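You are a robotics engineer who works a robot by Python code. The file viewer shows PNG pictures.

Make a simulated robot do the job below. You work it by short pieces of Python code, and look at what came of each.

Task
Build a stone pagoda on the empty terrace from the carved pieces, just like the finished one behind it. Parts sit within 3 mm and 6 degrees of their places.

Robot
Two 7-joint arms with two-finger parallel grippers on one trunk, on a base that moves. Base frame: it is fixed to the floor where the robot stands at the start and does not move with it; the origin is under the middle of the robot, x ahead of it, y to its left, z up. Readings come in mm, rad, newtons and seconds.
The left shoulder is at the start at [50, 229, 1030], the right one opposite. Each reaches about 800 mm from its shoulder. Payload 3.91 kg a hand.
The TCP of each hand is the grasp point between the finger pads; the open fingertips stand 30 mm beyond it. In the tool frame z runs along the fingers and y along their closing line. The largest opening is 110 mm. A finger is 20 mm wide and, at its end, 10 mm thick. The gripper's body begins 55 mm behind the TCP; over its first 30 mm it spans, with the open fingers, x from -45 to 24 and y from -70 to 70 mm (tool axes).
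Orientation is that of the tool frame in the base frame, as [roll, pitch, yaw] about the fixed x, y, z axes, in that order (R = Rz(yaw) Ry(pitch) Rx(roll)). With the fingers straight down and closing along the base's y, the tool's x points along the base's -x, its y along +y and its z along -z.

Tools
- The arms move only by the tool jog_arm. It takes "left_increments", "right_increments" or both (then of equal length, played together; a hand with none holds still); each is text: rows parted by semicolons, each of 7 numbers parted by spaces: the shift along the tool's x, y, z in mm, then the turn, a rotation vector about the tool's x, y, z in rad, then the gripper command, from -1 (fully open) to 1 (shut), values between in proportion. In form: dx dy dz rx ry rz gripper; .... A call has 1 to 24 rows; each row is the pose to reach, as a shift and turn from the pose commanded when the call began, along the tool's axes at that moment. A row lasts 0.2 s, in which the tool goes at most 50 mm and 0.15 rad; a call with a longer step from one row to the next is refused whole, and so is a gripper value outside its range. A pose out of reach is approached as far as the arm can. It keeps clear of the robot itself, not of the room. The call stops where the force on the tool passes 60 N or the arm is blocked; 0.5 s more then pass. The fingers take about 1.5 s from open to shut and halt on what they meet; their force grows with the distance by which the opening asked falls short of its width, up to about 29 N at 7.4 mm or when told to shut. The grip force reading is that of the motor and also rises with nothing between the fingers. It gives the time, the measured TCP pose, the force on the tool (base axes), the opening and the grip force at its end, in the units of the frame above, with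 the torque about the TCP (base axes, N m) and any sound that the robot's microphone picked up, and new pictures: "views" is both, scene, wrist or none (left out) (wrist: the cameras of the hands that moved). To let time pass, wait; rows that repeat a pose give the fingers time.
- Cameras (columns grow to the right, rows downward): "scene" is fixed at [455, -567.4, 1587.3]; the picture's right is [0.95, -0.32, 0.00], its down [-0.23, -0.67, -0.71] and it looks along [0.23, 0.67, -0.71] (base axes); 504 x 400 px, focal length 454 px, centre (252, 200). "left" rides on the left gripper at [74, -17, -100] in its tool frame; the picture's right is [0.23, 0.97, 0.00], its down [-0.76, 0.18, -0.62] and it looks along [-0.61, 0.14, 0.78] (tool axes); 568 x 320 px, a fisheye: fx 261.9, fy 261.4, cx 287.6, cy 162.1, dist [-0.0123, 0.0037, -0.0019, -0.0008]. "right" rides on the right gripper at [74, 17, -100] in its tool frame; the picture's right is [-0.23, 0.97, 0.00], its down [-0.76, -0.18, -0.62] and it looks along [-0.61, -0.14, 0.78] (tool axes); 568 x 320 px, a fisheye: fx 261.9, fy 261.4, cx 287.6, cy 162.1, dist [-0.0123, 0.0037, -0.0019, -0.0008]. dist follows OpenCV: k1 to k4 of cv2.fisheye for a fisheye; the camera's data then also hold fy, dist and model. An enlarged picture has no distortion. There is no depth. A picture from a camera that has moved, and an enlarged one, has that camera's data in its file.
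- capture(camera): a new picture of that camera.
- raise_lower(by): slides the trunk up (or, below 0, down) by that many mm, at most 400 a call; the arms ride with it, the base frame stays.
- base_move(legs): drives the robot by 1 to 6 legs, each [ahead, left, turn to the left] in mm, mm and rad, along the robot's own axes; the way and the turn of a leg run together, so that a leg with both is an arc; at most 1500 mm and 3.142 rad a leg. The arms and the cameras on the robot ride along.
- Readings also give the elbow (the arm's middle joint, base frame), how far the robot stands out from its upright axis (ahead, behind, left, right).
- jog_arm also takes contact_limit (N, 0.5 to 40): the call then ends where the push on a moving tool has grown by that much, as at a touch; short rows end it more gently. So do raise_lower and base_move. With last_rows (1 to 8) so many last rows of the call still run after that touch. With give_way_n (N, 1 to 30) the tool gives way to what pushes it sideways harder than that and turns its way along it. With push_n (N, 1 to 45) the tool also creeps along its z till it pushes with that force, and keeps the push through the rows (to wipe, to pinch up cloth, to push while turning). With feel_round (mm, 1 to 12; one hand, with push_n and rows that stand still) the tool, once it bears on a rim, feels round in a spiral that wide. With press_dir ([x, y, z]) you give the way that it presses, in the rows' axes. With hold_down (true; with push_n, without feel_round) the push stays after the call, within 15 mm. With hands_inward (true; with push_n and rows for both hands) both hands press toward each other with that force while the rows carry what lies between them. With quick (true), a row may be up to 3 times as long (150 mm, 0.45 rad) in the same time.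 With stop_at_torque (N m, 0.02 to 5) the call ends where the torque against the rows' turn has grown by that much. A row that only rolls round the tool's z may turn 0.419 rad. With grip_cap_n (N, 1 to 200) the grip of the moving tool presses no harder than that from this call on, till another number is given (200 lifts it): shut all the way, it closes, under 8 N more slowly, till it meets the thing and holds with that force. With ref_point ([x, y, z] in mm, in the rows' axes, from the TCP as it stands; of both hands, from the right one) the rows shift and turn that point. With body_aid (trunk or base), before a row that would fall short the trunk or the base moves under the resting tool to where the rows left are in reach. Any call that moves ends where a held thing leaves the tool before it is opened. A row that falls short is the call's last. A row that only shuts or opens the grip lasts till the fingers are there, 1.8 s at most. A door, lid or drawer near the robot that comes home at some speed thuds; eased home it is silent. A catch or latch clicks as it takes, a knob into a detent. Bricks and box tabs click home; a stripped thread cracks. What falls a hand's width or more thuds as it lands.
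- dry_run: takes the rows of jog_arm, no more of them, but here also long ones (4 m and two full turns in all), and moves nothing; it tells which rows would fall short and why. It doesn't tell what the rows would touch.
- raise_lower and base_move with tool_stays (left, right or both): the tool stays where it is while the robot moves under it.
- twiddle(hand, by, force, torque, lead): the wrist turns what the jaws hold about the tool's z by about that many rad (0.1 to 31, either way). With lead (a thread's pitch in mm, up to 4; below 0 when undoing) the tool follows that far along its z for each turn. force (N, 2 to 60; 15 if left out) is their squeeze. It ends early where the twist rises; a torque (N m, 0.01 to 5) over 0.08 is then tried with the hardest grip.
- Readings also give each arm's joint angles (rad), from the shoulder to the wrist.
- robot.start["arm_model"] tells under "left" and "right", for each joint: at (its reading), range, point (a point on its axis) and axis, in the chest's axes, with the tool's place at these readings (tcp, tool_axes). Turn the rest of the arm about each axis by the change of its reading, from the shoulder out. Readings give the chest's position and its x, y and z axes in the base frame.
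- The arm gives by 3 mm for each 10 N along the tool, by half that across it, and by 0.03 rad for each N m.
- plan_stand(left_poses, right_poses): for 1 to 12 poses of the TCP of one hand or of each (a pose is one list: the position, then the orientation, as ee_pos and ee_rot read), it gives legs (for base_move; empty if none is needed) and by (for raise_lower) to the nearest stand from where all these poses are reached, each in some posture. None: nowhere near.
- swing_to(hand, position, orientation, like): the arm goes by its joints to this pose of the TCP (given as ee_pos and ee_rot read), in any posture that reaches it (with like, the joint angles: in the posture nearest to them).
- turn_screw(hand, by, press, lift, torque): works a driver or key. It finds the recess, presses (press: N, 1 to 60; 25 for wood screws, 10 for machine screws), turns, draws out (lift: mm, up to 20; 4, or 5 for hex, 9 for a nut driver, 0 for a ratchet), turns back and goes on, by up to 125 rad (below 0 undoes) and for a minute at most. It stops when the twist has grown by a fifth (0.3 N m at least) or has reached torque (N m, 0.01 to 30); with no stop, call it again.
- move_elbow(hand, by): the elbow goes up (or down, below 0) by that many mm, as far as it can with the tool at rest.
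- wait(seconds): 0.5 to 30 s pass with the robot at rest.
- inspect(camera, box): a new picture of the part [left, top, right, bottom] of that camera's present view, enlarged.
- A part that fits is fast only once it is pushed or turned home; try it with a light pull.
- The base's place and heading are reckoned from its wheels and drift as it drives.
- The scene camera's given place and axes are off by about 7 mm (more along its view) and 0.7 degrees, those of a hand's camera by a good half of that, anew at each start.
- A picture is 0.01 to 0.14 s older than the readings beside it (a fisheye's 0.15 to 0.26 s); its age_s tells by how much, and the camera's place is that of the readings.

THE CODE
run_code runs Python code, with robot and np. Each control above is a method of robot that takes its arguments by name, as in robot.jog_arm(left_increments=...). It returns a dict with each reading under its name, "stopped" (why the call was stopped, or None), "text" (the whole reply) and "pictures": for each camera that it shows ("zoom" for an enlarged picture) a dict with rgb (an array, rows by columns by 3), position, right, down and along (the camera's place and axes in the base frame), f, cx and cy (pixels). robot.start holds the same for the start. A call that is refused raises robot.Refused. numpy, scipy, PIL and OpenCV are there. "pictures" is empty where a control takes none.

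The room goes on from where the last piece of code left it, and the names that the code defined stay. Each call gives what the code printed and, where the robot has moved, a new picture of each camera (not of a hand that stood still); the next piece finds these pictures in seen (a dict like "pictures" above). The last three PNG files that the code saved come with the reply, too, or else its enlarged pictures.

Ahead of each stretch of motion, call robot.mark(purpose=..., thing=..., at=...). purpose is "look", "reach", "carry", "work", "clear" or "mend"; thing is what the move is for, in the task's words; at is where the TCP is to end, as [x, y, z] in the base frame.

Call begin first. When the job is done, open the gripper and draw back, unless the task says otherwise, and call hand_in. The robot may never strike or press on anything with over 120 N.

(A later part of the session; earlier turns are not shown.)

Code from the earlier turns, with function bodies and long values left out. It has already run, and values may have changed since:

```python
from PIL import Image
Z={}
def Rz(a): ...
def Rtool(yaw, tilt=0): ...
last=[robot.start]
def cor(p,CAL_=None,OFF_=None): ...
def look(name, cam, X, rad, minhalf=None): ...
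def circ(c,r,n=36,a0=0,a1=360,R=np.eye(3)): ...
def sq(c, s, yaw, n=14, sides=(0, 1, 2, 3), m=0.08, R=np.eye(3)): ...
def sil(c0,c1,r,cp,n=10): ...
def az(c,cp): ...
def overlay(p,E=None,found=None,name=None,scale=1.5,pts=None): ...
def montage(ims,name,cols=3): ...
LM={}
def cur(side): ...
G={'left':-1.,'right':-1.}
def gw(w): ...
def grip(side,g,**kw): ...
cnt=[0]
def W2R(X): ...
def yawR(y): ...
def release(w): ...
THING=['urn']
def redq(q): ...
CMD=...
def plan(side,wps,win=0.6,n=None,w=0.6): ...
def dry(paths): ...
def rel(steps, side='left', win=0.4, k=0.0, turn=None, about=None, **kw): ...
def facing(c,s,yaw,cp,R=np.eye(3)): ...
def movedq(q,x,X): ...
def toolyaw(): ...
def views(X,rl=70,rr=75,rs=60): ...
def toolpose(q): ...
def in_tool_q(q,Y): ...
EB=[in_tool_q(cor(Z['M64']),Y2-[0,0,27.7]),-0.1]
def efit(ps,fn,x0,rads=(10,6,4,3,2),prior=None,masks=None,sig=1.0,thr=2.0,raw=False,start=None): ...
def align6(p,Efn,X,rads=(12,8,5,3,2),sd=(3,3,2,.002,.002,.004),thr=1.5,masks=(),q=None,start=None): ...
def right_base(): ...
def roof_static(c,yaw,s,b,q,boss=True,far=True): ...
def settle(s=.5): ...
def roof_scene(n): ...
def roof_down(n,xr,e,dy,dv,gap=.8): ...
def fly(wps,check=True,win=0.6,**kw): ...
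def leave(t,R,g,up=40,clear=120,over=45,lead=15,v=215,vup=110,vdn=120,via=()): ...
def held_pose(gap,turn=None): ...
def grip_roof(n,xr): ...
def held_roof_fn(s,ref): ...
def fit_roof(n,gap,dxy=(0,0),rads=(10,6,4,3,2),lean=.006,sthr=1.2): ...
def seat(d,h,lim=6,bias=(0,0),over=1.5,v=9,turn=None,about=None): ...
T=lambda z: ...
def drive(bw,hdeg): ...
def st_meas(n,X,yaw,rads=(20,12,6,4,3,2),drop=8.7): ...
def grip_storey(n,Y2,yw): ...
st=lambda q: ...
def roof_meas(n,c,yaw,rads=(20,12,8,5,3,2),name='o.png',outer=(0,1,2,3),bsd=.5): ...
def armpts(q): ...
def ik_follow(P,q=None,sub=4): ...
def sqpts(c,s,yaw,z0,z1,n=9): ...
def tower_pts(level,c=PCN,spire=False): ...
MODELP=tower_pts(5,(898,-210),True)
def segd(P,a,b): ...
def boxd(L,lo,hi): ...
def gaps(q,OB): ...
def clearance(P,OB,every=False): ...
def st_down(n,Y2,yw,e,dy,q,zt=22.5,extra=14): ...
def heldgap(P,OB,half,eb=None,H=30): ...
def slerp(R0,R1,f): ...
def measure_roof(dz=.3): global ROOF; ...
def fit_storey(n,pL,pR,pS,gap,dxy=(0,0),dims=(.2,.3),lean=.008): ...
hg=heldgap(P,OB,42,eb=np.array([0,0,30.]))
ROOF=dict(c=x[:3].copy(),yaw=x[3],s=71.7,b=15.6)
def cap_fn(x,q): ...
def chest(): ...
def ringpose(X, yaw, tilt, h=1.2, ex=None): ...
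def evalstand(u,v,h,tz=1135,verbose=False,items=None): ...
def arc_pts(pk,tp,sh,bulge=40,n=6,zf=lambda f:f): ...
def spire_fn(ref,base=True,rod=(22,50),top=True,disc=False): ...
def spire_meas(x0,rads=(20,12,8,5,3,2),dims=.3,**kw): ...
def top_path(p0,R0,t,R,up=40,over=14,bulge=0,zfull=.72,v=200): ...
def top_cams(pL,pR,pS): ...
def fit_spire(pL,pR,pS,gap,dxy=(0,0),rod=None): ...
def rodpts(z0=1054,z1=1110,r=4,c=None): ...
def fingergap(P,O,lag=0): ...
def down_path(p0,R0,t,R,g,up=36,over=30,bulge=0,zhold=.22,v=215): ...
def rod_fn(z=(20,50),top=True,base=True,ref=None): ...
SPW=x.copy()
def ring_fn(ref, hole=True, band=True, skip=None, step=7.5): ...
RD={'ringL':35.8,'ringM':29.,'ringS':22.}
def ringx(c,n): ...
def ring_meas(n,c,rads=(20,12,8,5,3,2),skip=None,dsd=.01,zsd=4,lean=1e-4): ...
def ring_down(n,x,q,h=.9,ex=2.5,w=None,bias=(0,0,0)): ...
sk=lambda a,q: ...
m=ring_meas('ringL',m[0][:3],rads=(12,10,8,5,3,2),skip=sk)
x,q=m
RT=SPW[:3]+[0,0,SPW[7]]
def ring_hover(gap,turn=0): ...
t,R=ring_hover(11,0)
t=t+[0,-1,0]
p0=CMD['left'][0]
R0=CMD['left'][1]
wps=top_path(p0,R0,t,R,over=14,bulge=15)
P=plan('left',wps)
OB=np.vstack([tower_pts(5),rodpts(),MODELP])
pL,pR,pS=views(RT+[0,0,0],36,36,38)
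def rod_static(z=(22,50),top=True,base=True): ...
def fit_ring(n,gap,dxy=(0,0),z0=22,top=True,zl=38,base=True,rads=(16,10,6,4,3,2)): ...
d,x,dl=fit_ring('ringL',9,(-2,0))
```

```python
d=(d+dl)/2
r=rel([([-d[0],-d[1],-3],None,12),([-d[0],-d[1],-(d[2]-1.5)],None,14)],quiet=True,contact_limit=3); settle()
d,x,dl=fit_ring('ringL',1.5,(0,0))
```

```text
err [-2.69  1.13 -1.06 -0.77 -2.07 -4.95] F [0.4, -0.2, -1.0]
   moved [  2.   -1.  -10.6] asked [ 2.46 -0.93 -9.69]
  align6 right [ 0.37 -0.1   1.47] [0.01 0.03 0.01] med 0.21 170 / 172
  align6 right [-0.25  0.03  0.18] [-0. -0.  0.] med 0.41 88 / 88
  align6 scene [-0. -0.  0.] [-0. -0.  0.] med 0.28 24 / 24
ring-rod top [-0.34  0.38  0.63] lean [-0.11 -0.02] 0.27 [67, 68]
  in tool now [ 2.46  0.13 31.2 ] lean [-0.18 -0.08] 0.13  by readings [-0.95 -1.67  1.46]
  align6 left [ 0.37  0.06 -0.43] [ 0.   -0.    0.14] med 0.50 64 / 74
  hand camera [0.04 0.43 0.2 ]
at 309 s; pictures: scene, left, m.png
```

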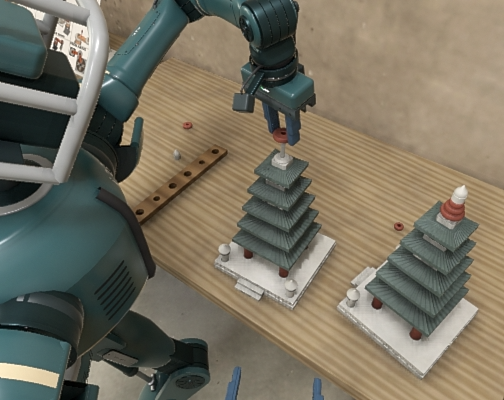

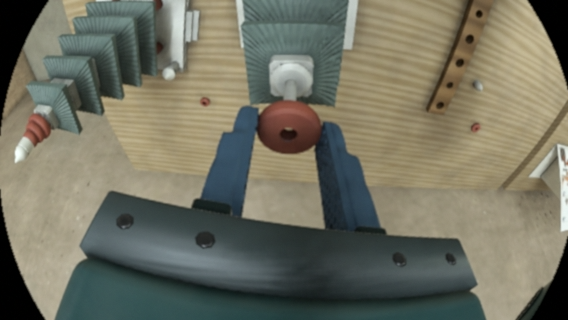

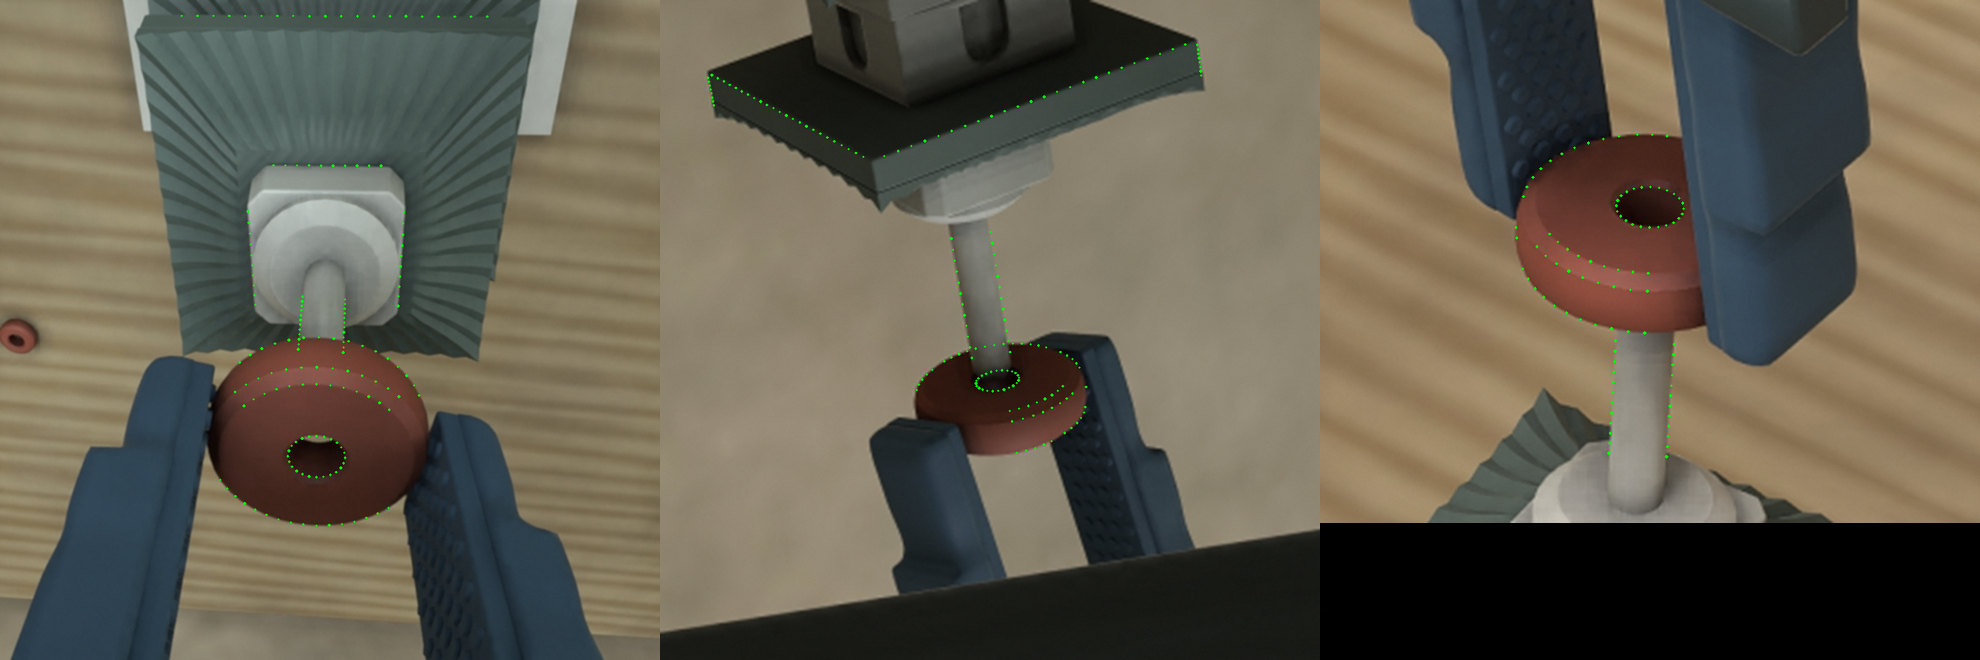

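```python
d=(d+dl)/2
r=rel([([-d[0]*.7,-d[1]*.4,-2],None,7),([-d[0]*.7,-d[1]*.4,-6],None,10),([-d[0]*.7,-d[1]*.4,-22],None,20)],contact_limit=3); settle()
def ring_on(n,z,lower=None):
    X=np.array([RT[0],RT[1],z]); cnt[0]+=1; k=cnt[0]; ty=toolyaw()
    pL=look('L%d'%k,'left',X+[0,0,0],42); pR=look('R%d'%k,'right',X+[0,0,-6],42); pS=look('S%d'%k,'scene',X+[0,0,4],36)
    qR,qS=top_cams(None,pR,pS)
    def skp(a,q):
        if G['left']<.9: return False
        return abs((a-(ty-90)+180)%360-180)<(48 if q['cam']=='right' else 45) or (q['cam']=='scene' and abs((a-(ty-20)+180)%360-180)<50)
    x0=ringx(X,n); fn=ring_fn(x0,skip=skp,hole=False)
    y,ii=efit([redq(qR),redq(qS)],ring_fn(x0,skip=skp,hole=False,band=False),x0,rads=(25,16,10,6),prior=[3,3,3,.01,.01,.01,1e-3,1e-3,.01,.01],raw=True,thr=1.5)
    x,i=efit([qR,qS],fn,x0,start=y,rads=(5,4,3,2),prior=[5,5,5,.01,.1,.05,.02,.02,.05,.1],raw=True,thr=1)
    print('ring - spire foot',x[:3]-SPW[:3],'lean',np.degrees(x[6:8]),i['med'],i['n'])
    ims=[Image.fromarray(pL['rgb'])]+[overlay(qq,np.vstack([fn(x,qq),qq['E0'],sil(SPW[:3]+[0,0,44],SPW[:3]+[0,0,52],4,qq['position'],4)])) for qq in(qR,qS)]
    montage([im.resize((660,660*im.height//im.width),Image.LANCZOS) for im in ims],'m.png'); return x
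x=ring_on('ringL',RT[2]-21.5)
```

```text
left t 311.6 pos [ 700.5   -3.4 1118. ] yaw 24.48 z [0.193, 0.0862, -0.9774] F [-0.2, -0.1, -0.7] T [0.01, -0.01, 0.0] w 35.2 gf 28.9
   q [2.189, 0.908, -1.67, 2.103, 1.892, -1.778, 1.873] elbow [622.3, 272.3, 1251.4] chest [286.7, -114.1, 1134.4]
   err [-3.09  1.59 -0.56  0.07 -3.89 -4.96] F [-0.2, -0.1, -0.7]
   moved [ -0.4   0.3 -21.8] asked [  0.1   -0.16 -22.  ]
  align6 right [ 0.36 -0.15  1.49] [0.01 0.03 0.01] med 0.21 171 / 172
  align6 right [-0.13 -0.16  0.15] [-0. -0.  0.] med 0.31 64 / 64
ring - spire foot [ 0.05  0.24 33.65] lean [-0.02 -0.04] 0.31 [49, 43]
at 312 s; pictures: scene, left, m.png
```

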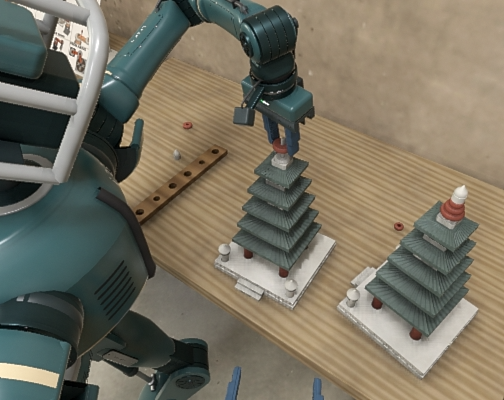

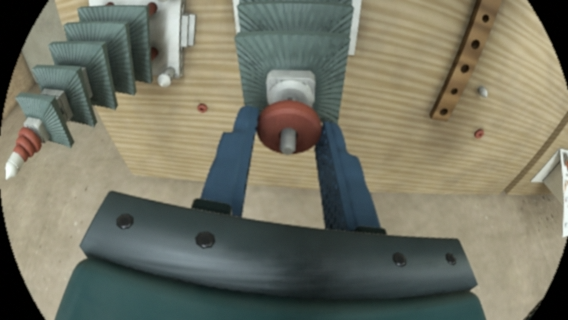

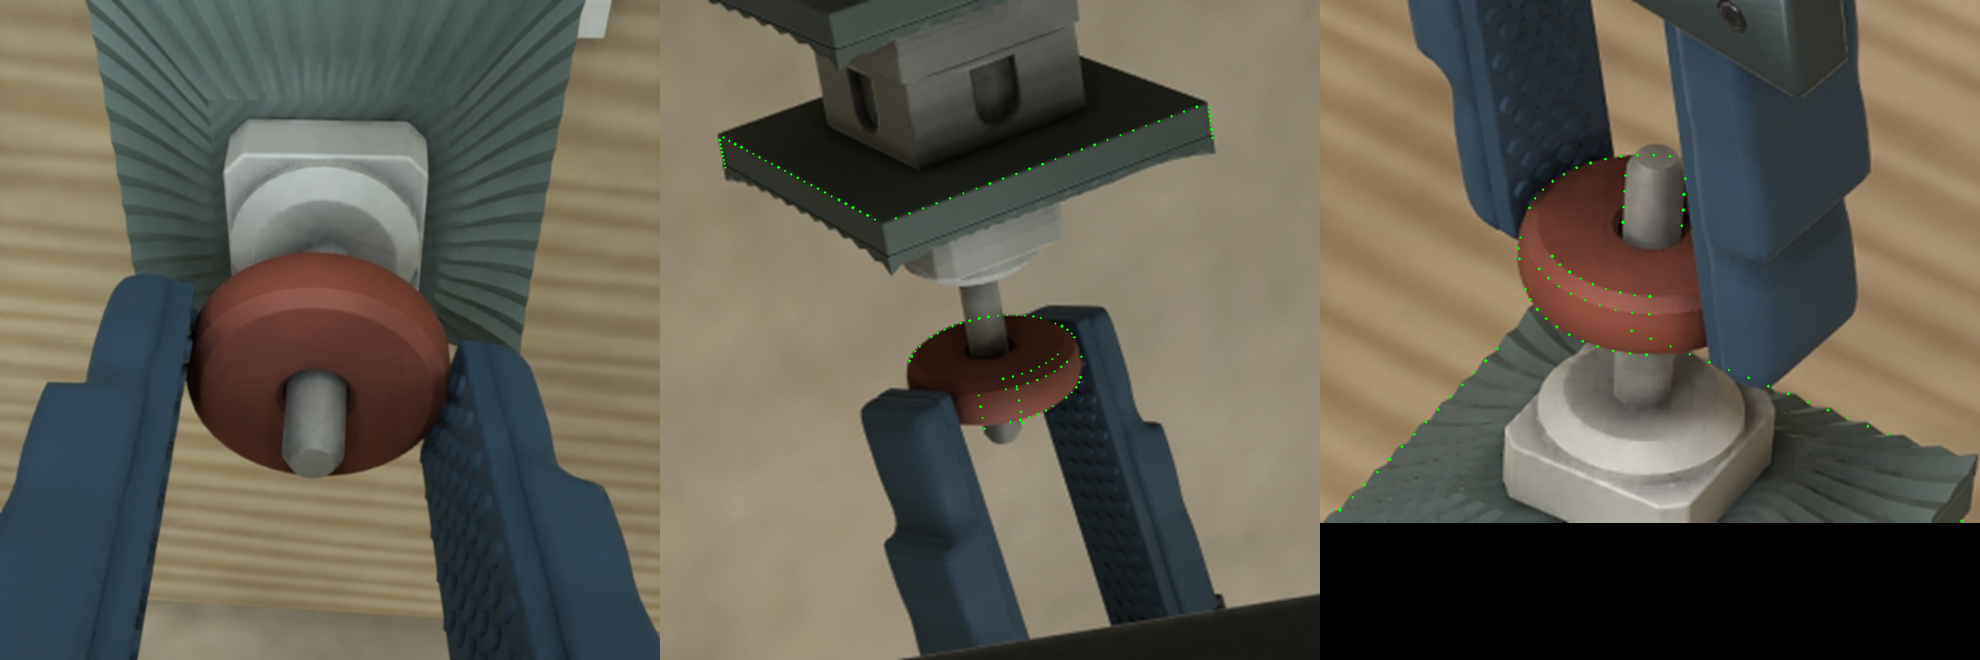

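```python
q=cor(Z['spS']); a=az(SPW[:3],q['position'])
f=lambda x,q: np.vstack([circ(SPW[:3]+[0,0,x[0]],x[1]/2,24,a-130,a+130),circ(SPW[:3]+[0,0,x[0]],4.,8,a-60,a+60)])
y,i=efit([q],f,[15.5,19],rads=(8,5,3,2),prior=[2,2],raw=True,thr=.6); print(y,i['med'],i['n']); i['ims'][0].save('o.png'); HD=float(np.clip(y[0],14.5,16.5))
dz=x[2]-SPW[2]-HD
r=rel([([0,-.1,-(dz-4)],None,20),([0,-.1,-(dz+.5)],None,7)],contact_limit=3); settle()
x=ring_on('ringL',SPW[2]+HD)
```

```text
[14.63 21.92] 0.2 [30]
left t 314.2 pos [ 701.4   -4.2 1099.6] yaw 24.48 z [0.1912, 0.0854, -0.9778] F [-0.7, 0.0, -0.5] T [0.0, 0.0, -0.03] w 35.2 gf 29.0
   q [2.154, 0.922, -1.688, 2.14, 1.852, -1.745, 1.89] elbow [622.6, 277.2, 1247.7] chest [286.7, -114.1, 1134.4]
   err [-2.19  0.89  0.56 -0.77 -2.07 -4.95] F [-0.7, 0.0, -0.5]
   moved [  0.9  -0.8 -18.4] asked [ -0.    -0.1  -19.52]
  align6 right [ 0.37 -0.11  1.49] [0.02 0.03 0.01] med 0.21 170 / 172
  align6 right [-0.13 -0.16  0.16] [-0. -0.  0.] med 0.37 64 / 64
ring - spire foot [-0.05  0.29 14.55] lean [-0.58  0.05] 0.24 [44, 41]
at 315 s; pictures: scene, left, o.png, m.png
```

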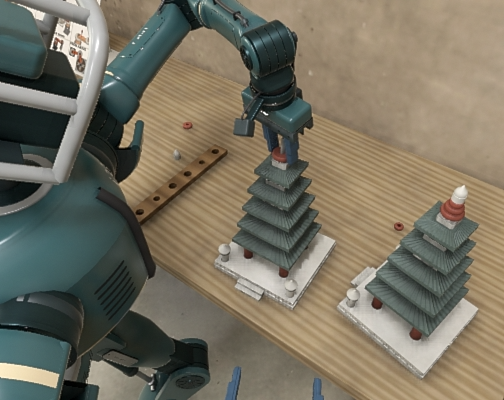

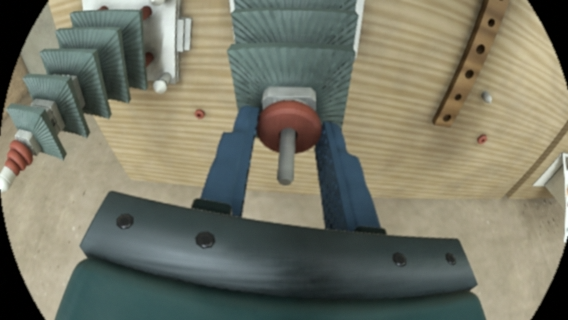

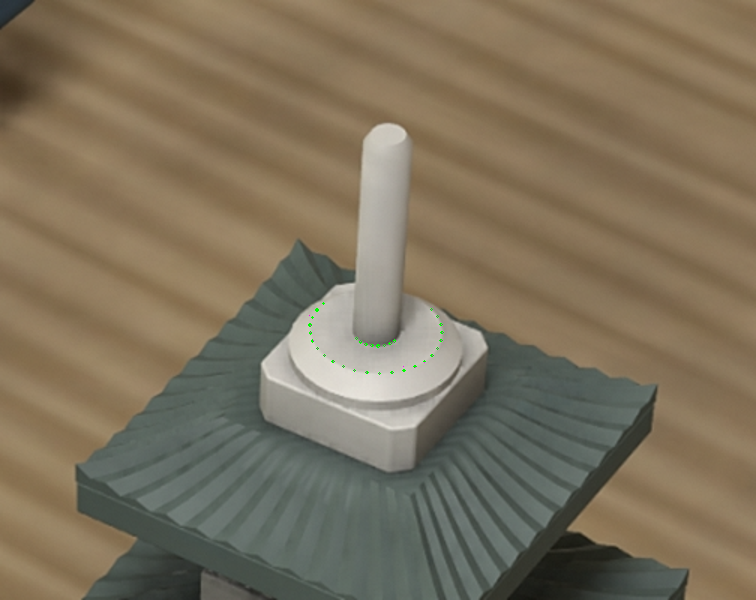

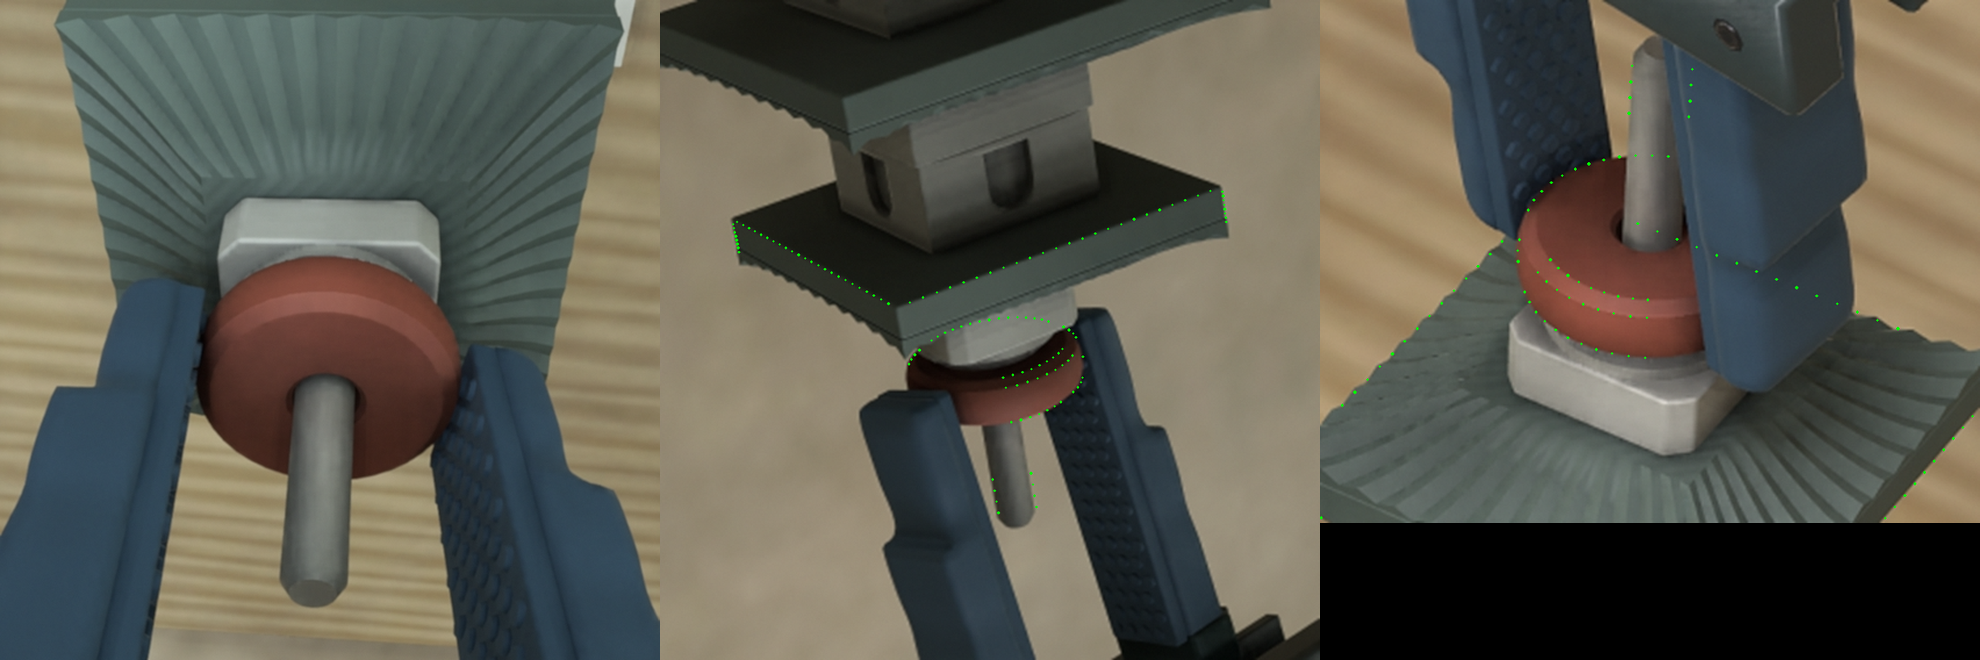

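```python
ims=[]
for n,c,dia in(('ringM',[624.4,530.8],29),('ringS',[1000.2,-11.5],22.5)):
    RD[n]=dia; p=look(n+'_S','scene',[*c,786],26); q=cor(p); x0=ringx([*c,781],n); fn=ring_fn(x0)
    y,ii=efit([redq(q)],ring_fn(x0,hole=False,band=False),x0,rads=(25,16,10,6),prior=[3,3,.01,2,.01,.01,1e-4,1e-4,.01,.01],raw=True,thr=1.5)
    x,i=efit([q],fn,x0,start=y,rads=(6,5,3,2),prior=[5,5,.01,2,.1,.1,1e-4,1e-4,.1,.2],raw=True,thr=1); print(n,x,i['med'],i['n']); ims.append(i['ims'][0]); RD[n]=x[3]; LM[n]=x[:3].copy()
montage(ims,'o.png')
tp,RR=ringpose(LM['ringM'],32,12); tR=W2R(tp); RR=Rtool(yawR(32),12); p0=CMD['left'][0]; R0=CMD['left'][1]
wps=down_path(p0,R0,tR+[0,0,40],RR,gw(RD['ringM']+20),up=48,bulge=20)
g0=G['left']; G['left']=gw(50); P=plan('left',wps); G['left']=g0
clearance(P,OB); print(fingergap(P,OB)); print(dry({'left':P}))
```

```text
ringM [624.51 531.27 781.    28.98   9.03   1.48  -0.     0.     0.62   2.55] 0.22 [95]
ringS [1001.    -11.35  781.     22.03    9.1     1.36    0.     -0.      0.62    2.64] 0.24 [92]
least gaps upper/fore/wrist/body/cam/fingers [216. 132.  31.  46.  83.   0.] rows [0 0 0 0 7 0] end elbow [ 320.  383. 1052.] q [ 2.03  2.21 -1.97  1.53  1.26 -1.34  0.2 ] short 0.0
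[ 13.  18.  19.  18.  30.  62.  87. 106. 127. 152. 176. 199. 224. 247. 257. 272. 290. 310. 329. 346. 355. 358. 359.]
['every row is in reach']
at 315 s; pictures: scene, o.png
```

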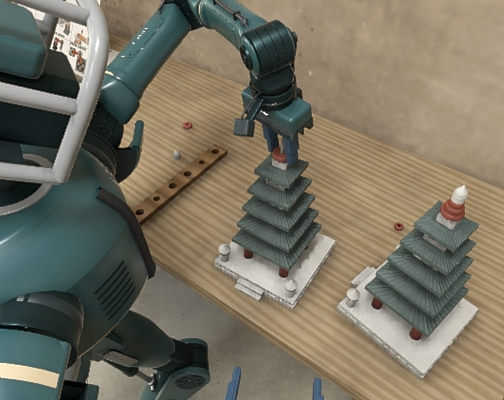

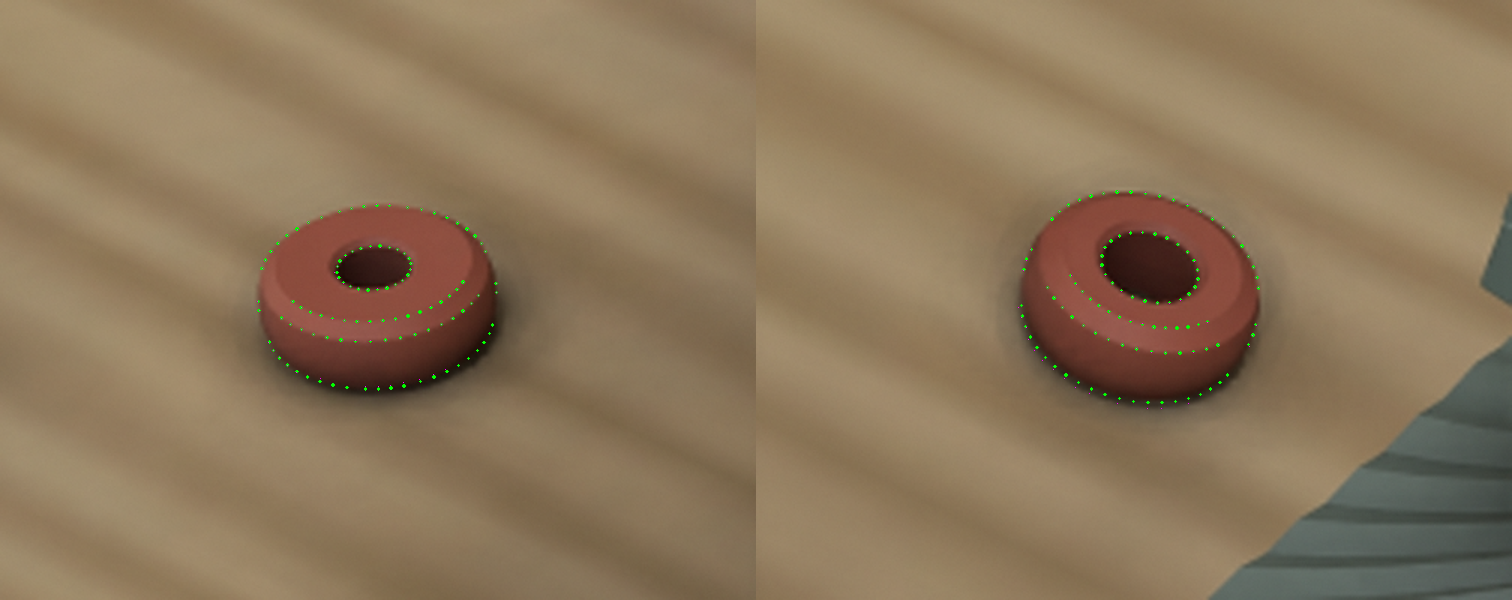

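```python
RD['ringM']=28.85; RD['ringS']=21.9
release(50)
THING[0]='middle ring'
robot.mark(purpose='reach',thing=THING[0],at=tR.tolist())
fly(wps)
m=ring_meas('ringM',LM['ringM'])
xL=ring_on('ringL',SPW[2]+HD)
```

```text
left t 315.6 pos [ 701.4   -4.1 1099.8] yaw 24.48 z [0.1912, 0.0854, -0.9778] F [0.2, 0.3, 0.3] T [0.01, 0.01, -0.02] w 50.0 gf 0.0
   q [2.154, 0.922, -1.686, 2.14, 1.852, -1.747, 1.89] elbow [624.5, 272.7, 1243.6] chest [286.7, -114.1, 1134.4]
23 rows; every row is in reach
left t 320.7 pos [627.6 526.6 851.8] yaw 31.59 z [0.1804, 0.1047, -0.978] F [0.1, 0.5, 0.5] T [-0.02, -0.02, 0.01] w 50.0 gf 0.0
   q [2.032, 2.215, -1.963, 1.527, 1.267, -1.337, 0.194] elbow [317.2, 383.2, 1050.2] chest [288.0, -114.0, 1133.2]
   err [ 0.37 -0.45 -0.36 -4.36 -3.35 -2.96] F [0.1, 0.5, 0.5]
ring [626.33 529.9  782.    28.85   9.07   1.45  -0.    -0.     0.63   2.55] 0.22 [87] middle in tool [ 9.26 -0.2  64.8 ] corner above table 40.4
Traceback (most recent call last):
  File "code183", line 7, in <module>
    xL=ring_on('ringL',SPW[2]+HD)
  File "code180", line 5, in ring_on
    pL=look('L%d'%k,'left',X+[0,0,0],42); pR=look('R%d'%k,'right',X+[0,0,-6],42); pS=look('S%d'%k,'scene',X+[0,0,4],36)
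  File "code17", line 33, in look
    return zoom(name,cam,box)
  File "code17", line 11, in zoom
    r=robot.inspect(camera=cam, box=[float(b) for b in box]); p=r['pictures']['zoom']; p['cam']=cam; p['stand']=STAND[0]
Refused: -11.235132531172258 is not a number from 0 to 568
at 321 s; pictures: scene, left, o.png
```

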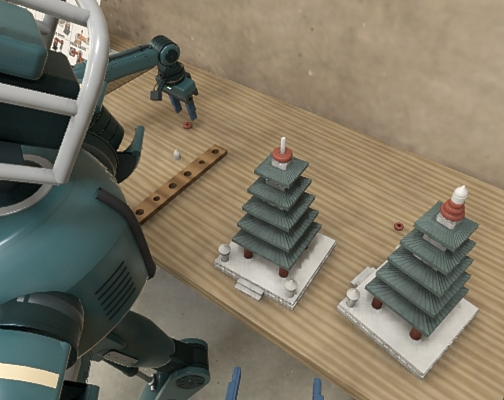

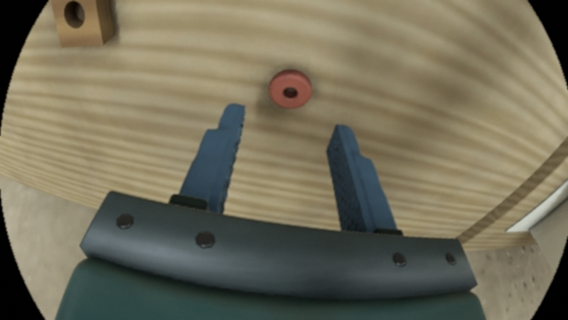

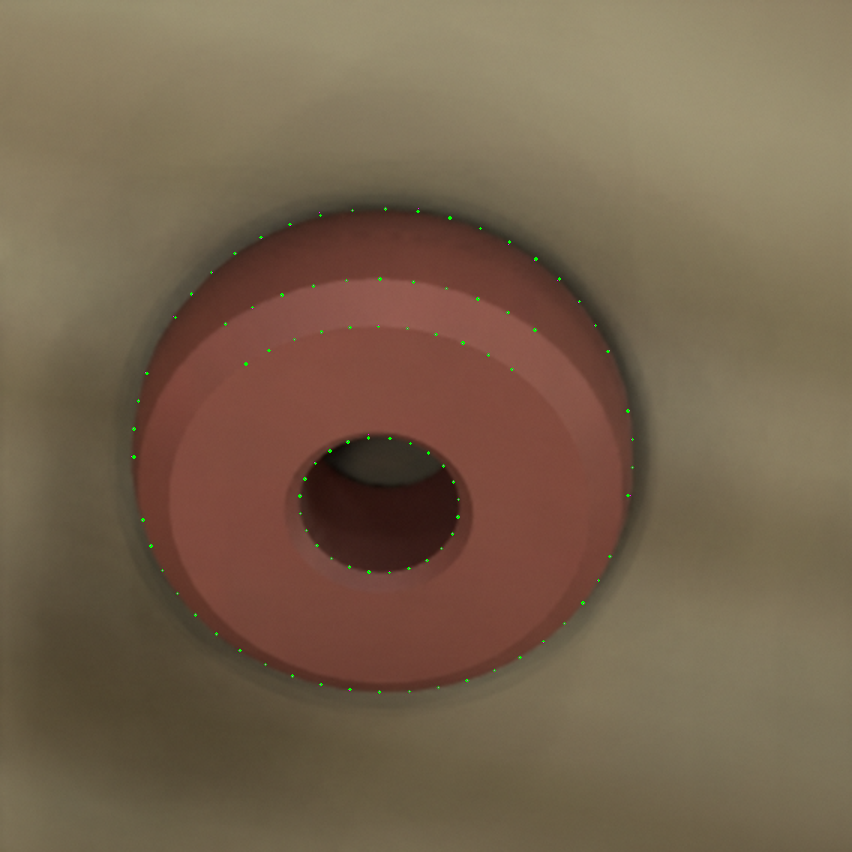

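```python
def ring_on(n,z,left=True):
    X=np.array([RT[0],RT[1],z]); cnt[0]+=1; k=cnt[0]; ty=toolyaw()
    pR=look('R%d'%k,'right',X+[0,0,-6],42); pS=look('S%d'%k,'scene',X+[0,0,4],36); ims=[Image.fromarray(look('L%d'%k,'left',X,42)['rgb'])] if left else []
    qR,qS=top_cams(None,pR,pS)
    def skp(a,q):
        if q['cam']=='right' and abs((a-az(X,q['position']))%360-180)<60: return True
        if not left: return False
        return abs((a-(ty-90)+180)%360-180)<(48 if q['cam']=='right' else 45) or (q['cam']=='scene' and abs((a-(ty-20)+180)%360-180)<50)
    x0=ringx(X,n); fn=ring_fn(x0,skip=skp,hole=False)
    x,i=efit([qR,qS],fn,x0,rads=(12,8,5,4,3,2),prior=[2,2,2,.01,.1,.05,.01,.01,.05,.1],raw=True,thr=1)
    print('ring - spire foot',x[:3]-SPW[:3],'lean',np.degrees(x[6:8]),i['med'],i['n'])
    ims+=[overlay(qq,np.vstack([fn(x,qq),qq['E0'],sil(SPW[:3]+[0,0,46],SPW[:3]+[0,0,52],4,qq['position'],4)])) for qq in(qR,qS)]
    montage([im.resize((660,660*im.height//im.width),Image.LANCZOS) for im in ims],'m.png'); return x
xL=ring_on('ringL',SPW[2]+HD,left=False)
m=ring_down('ringM',*m,h=.4)
```

```text
align6 right [ 0.41 -0.07  1.54] [0.01 0.03 0.01] med 0.20 171 / 172
  align6 right [-0.15 -0.09  0.19] [-0. -0.  0.] med 0.24 64 / 64
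ring - spire foot [-0.05  0.34 14.19] lean [-0.29 -0.02] 0.22 [67, 79]
d [  1.09   0.04 -39.95]
   err [-0.52 -0.08 -0.6  -4.36 -3.35 -2.96] F [-1.4, 0.0, 1.5]
   moved [  0.4   0.4 -40.4] asked [  1.09   0.04 -39.95]
ring [625.65 530.62 780.52  28.85   9.1    1.47  -0.    -0.     0.63   2.56] 0.25 [98] middle in tool [ 1.94 -0.35 25.8 ] corner above table 0.7
at 324 s; pictures: scene, left, m.png, o.png
```

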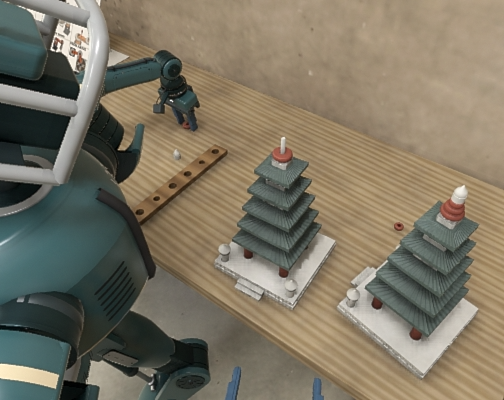

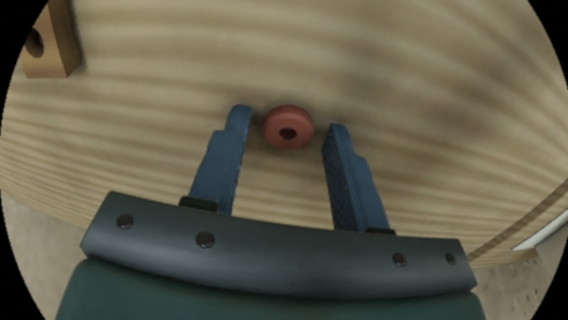

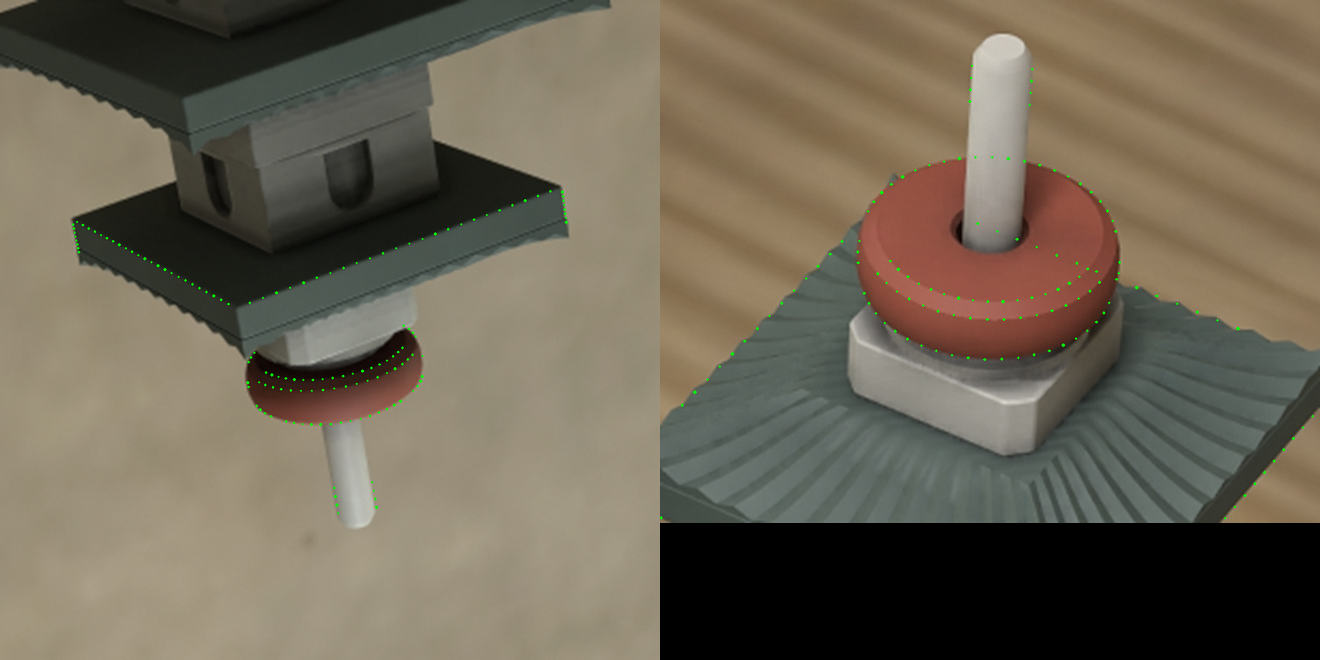

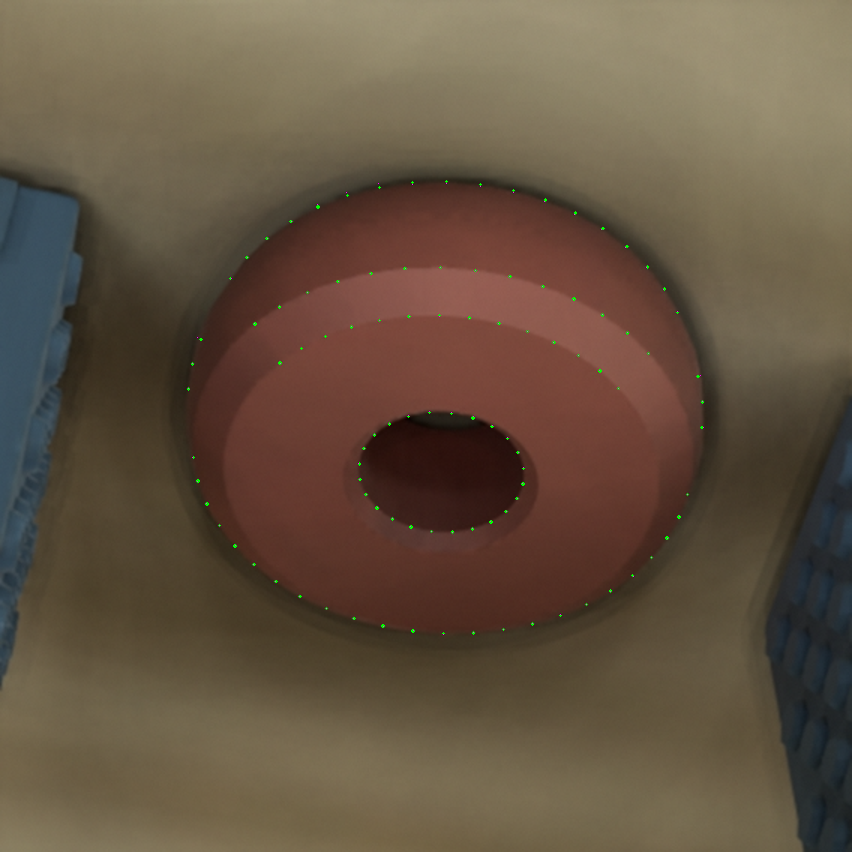

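```python
r=grip('left',1.); settle(); assert abs(r['left_gripper_width']-RD['ringM'])<2
m=ring_meas('ringM',m[0][:3],rads=(12,10,8,5,3,2),skip=sk)
x,q=m; EB[:]=[in_tool_q(q,x[:3]),0]; print(EB)
t,R=ring_hover(9,-7); t=t+[2.3,-1.7,0]; p0=CMD['left'][0]; R0=CMD['left'][1]
wps=top_path(p0,R0,t,R,over=14,bulge=20); P=plan('left',wps); clearance(P,OB); hg=heldgap(P,OB,25,H=10); print(hg); assert hg.min()>7
robot.mark(purpose='carry',thing=THING[0],at=(t-[0,0,40]).tolist())
fly(wps)
d,x,dl=fit_ring('ringM',9,(0,0),z0=32,base=False)
```

```text
left t 324.5 pos [628.3 527.2 811.5] yaw 31.63 z [0.1788, 0.1072, -0.978] F [-0.3, 1.0, 2.7] T [0.03, 0.01, -0.02] w 26.8 gf 29.2
   q [2.082, 2.21, -2.096, 1.47, 1.246, -1.239, 0.187] elbow [326.3, 380.1, 1038.0] chest [288.0, -114.2, 1132.7]
Traceback (most recent call last):
  File "code185", line 1, in <module>
    r=grip('left',1.); settle(); assert abs(r['left_gripper_width']-RD['ringM'])<2
                                        ^^^^^^^^^^^^^^^^^^^^^^^^^^^^^^^^^^^^^^^^^^
AssertionError
at 325 s; pictures: scene, left
```

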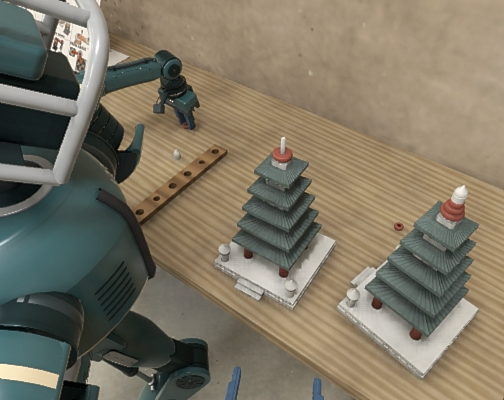

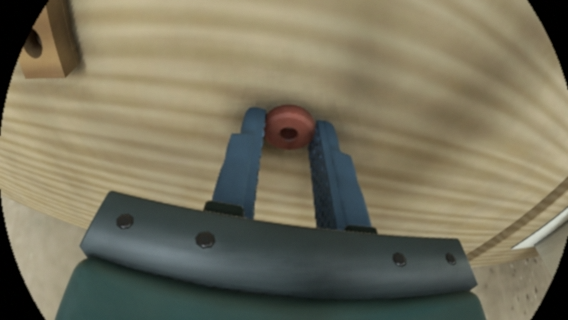

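```python
m=ring_meas('ringM',m[0][:3],rads=(12,10,8,5,3,2),skip=sk,lean=.03)
print(last[0]['left_gripper_width'],last[0]['left_contact_force'])
```

```text
ring [624.84 532.21 780.24  28.85   9.12   1.46  -0.01  -0.     0.62   2.56] 0.26 [79] middle in tool [ 1.9   0.1  26.32] corner above table 1.2
26.8 [0.4, 1.1, 3.7]
at 325 s; pictures: o.png
```

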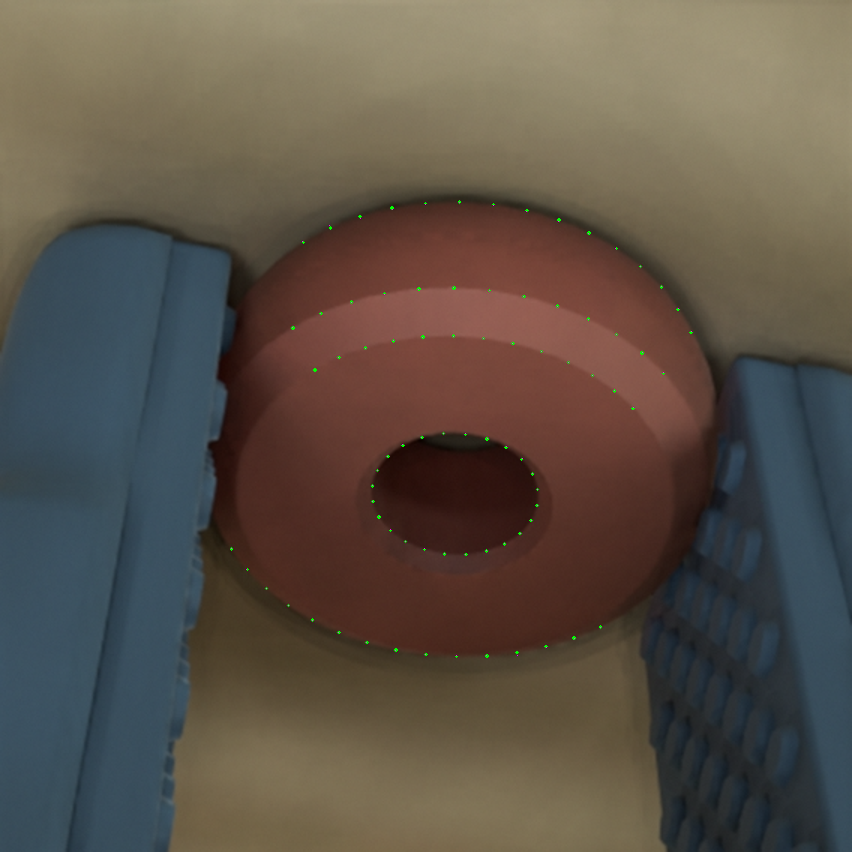

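```python
x,q=m; EB[:]=[in_tool_q(q,x[:3]),0]; print(EB)
t,R=ring_hover(9,-7); t=t+[2.3,-1.7,0]; p0=CMD['left'][0]; R0=CMD['left'][1]
wps=top_path(p0,R0,t,R,over=14,bulge=20); P=plan('left',wps); clearance(P,OB); hg=heldgap(P,OB,25,H=10); print(hg); assert hg.min()>7
robot.mark(purpose='carry',thing=THING[0],at=(t-[0,0,40]).tolist())
fly(wps)
d,x,dl=fit_ring('ringM',9,(0,0),z0=32,base=False)
```

```text
[array([ 2.94,  0.1 , 31.22]), 0]
least gaps upper/fore/wrist/body/cam/fingers [218. 173.  78.  93. 108.  38.] rows [23 23 23 23 16 23] end elbow [ 618.  267. 1265.] q [ 2.24  0.88 -1.65  2.03  1.95 -1.83  1.84] short 0.0
[374. 374. 371. 359. 338. 317. 297. 279. 266. 256. 241. 220. 199. 176. 153. 132. 116. 101.  66.  34.  19.  14.   9.   8.]
24 rows; every row is in reach
left t 330.1 pos [ 700.6   -3.1 1147.5] yaw 24.64 z [0.1907, 0.0795, -0.9784] F [0.2, 0.2, -0.1] T [0.02, 0.04, 0.01] w 26.8 gf 28.8
   q [2.26, 0.888, -1.669, 2.047, 1.953, -1.813, 1.847] elbow [616.6, 270.4, 1267.8] chest [288.5, -114.4, 1133.9]
   err [-2.75  1.49 -1.39 -7.35 -1.8  -2.19] F [0.2, 0.2, -0.1]
  align6 right [ 0.14 -0.25  1.57] [0.02 0.03 0.02] med 0.21 171 / 172
  align6 right [-0.18  0.01  0.08] [-0. -0.  0.] med 0.65 93 / 94
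  align6 scene [-0.04  0.01  0.  ] [ 0.  0. -0.] med 0.34 24 / 24
ring-rod top [-1.52  0.47  8.18] lean [-0.49  0.28] 0.28 [74, 63]
  in tool now [ 2.87  0.16 31.3 ] lean [-0.4   0.02] 0.11  by readings [-1.66 -0.72  9.01]
  align6 left [ 0.31 -0.07  0.03] [-0.   -0.    0.16] med 0.23 35 / 44
  hand camera [-1.21  0.41  8.21]
at 331 s; pictures: scene, left, m.png
```

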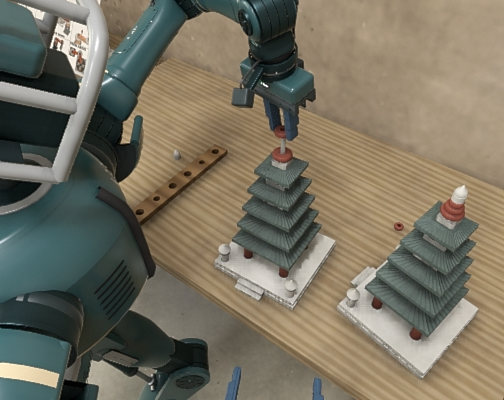

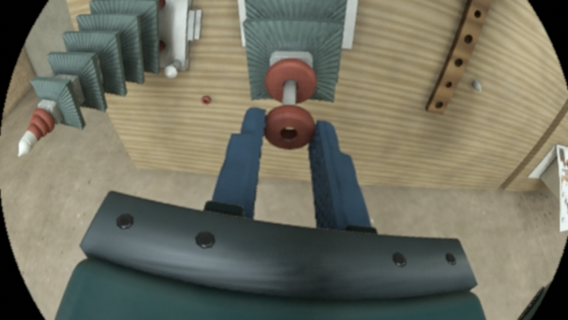

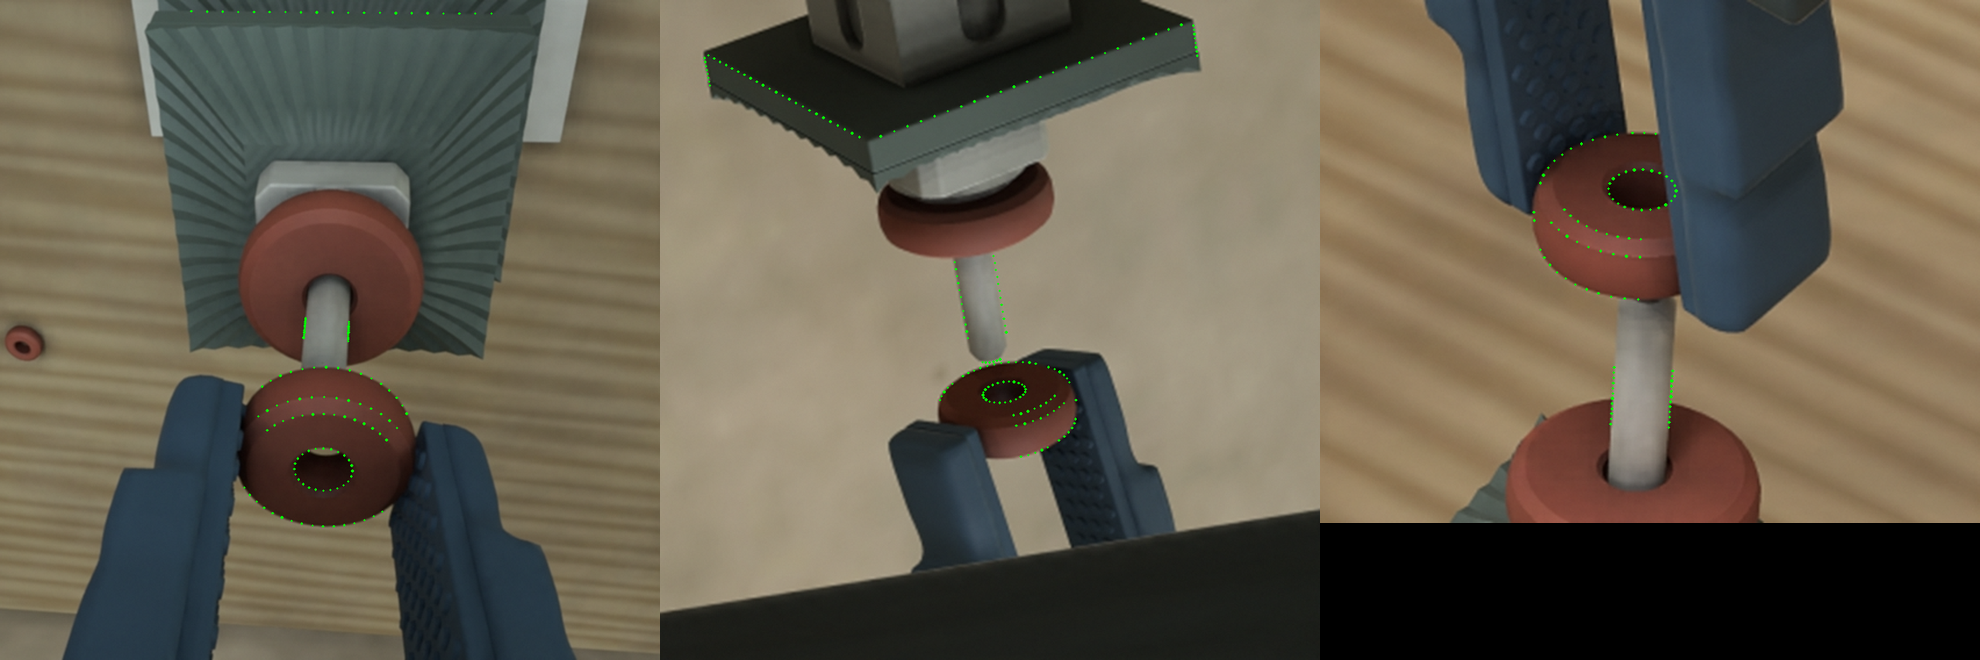

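```python
d=(d+dl)/2; c=[-d[0]+.15,-d[1]-.2]; zs=xL[2]+10; dz=RT[2]+d[2]-zs; print(dz)
r=rel([([*c,-3],None,10),([*c,-(d[2]-1)],None,12),([*c,-(d[2]+4)],None,8),([*c,-(dz-4)],None,22),([*c,-(dz+.5)],None,7)],contact_limit=3); settle()
x=ring_on('ringM',zs)
```

```text
39.02610839687168
left t 334.3 pos [ 702.5   -4.8 1109.5] yaw 24.66 z [0.1917, 0.0821, -0.978] F [-0.6, 0.6, 1.4] T [0.01, 0.01, -0.01] w 27.3 gf 28.9
   q [2.187, 0.915, -1.702, 2.119, 1.874, -1.745, 1.876] elbow [619.4, 273.7, 1251.7] chest [288.5, -114.4, 1133.9]
   err [-2.36  0.44  0.14 -4.73 -2.8  -1.79] F [-0.6, 0.6, 1.4]
   moved [  1.7  -1.9 -38. ] asked [  1.51  -0.65 -39.53]
  align6 right [ 0.35 -0.11  1.51] [0.01 0.03 0.02] med 0.21 171 / 172
  align6 right [-0.31 -0.08  0.11] [-0. -0.  0.] med 0.34 64 / 64
ring - spire foot [ 0.92 -0.16 24.1 ] lean [-0.28 -0.06] 0.4 [24, 41]
at 335 s; pictures: scene, left, m.png
```

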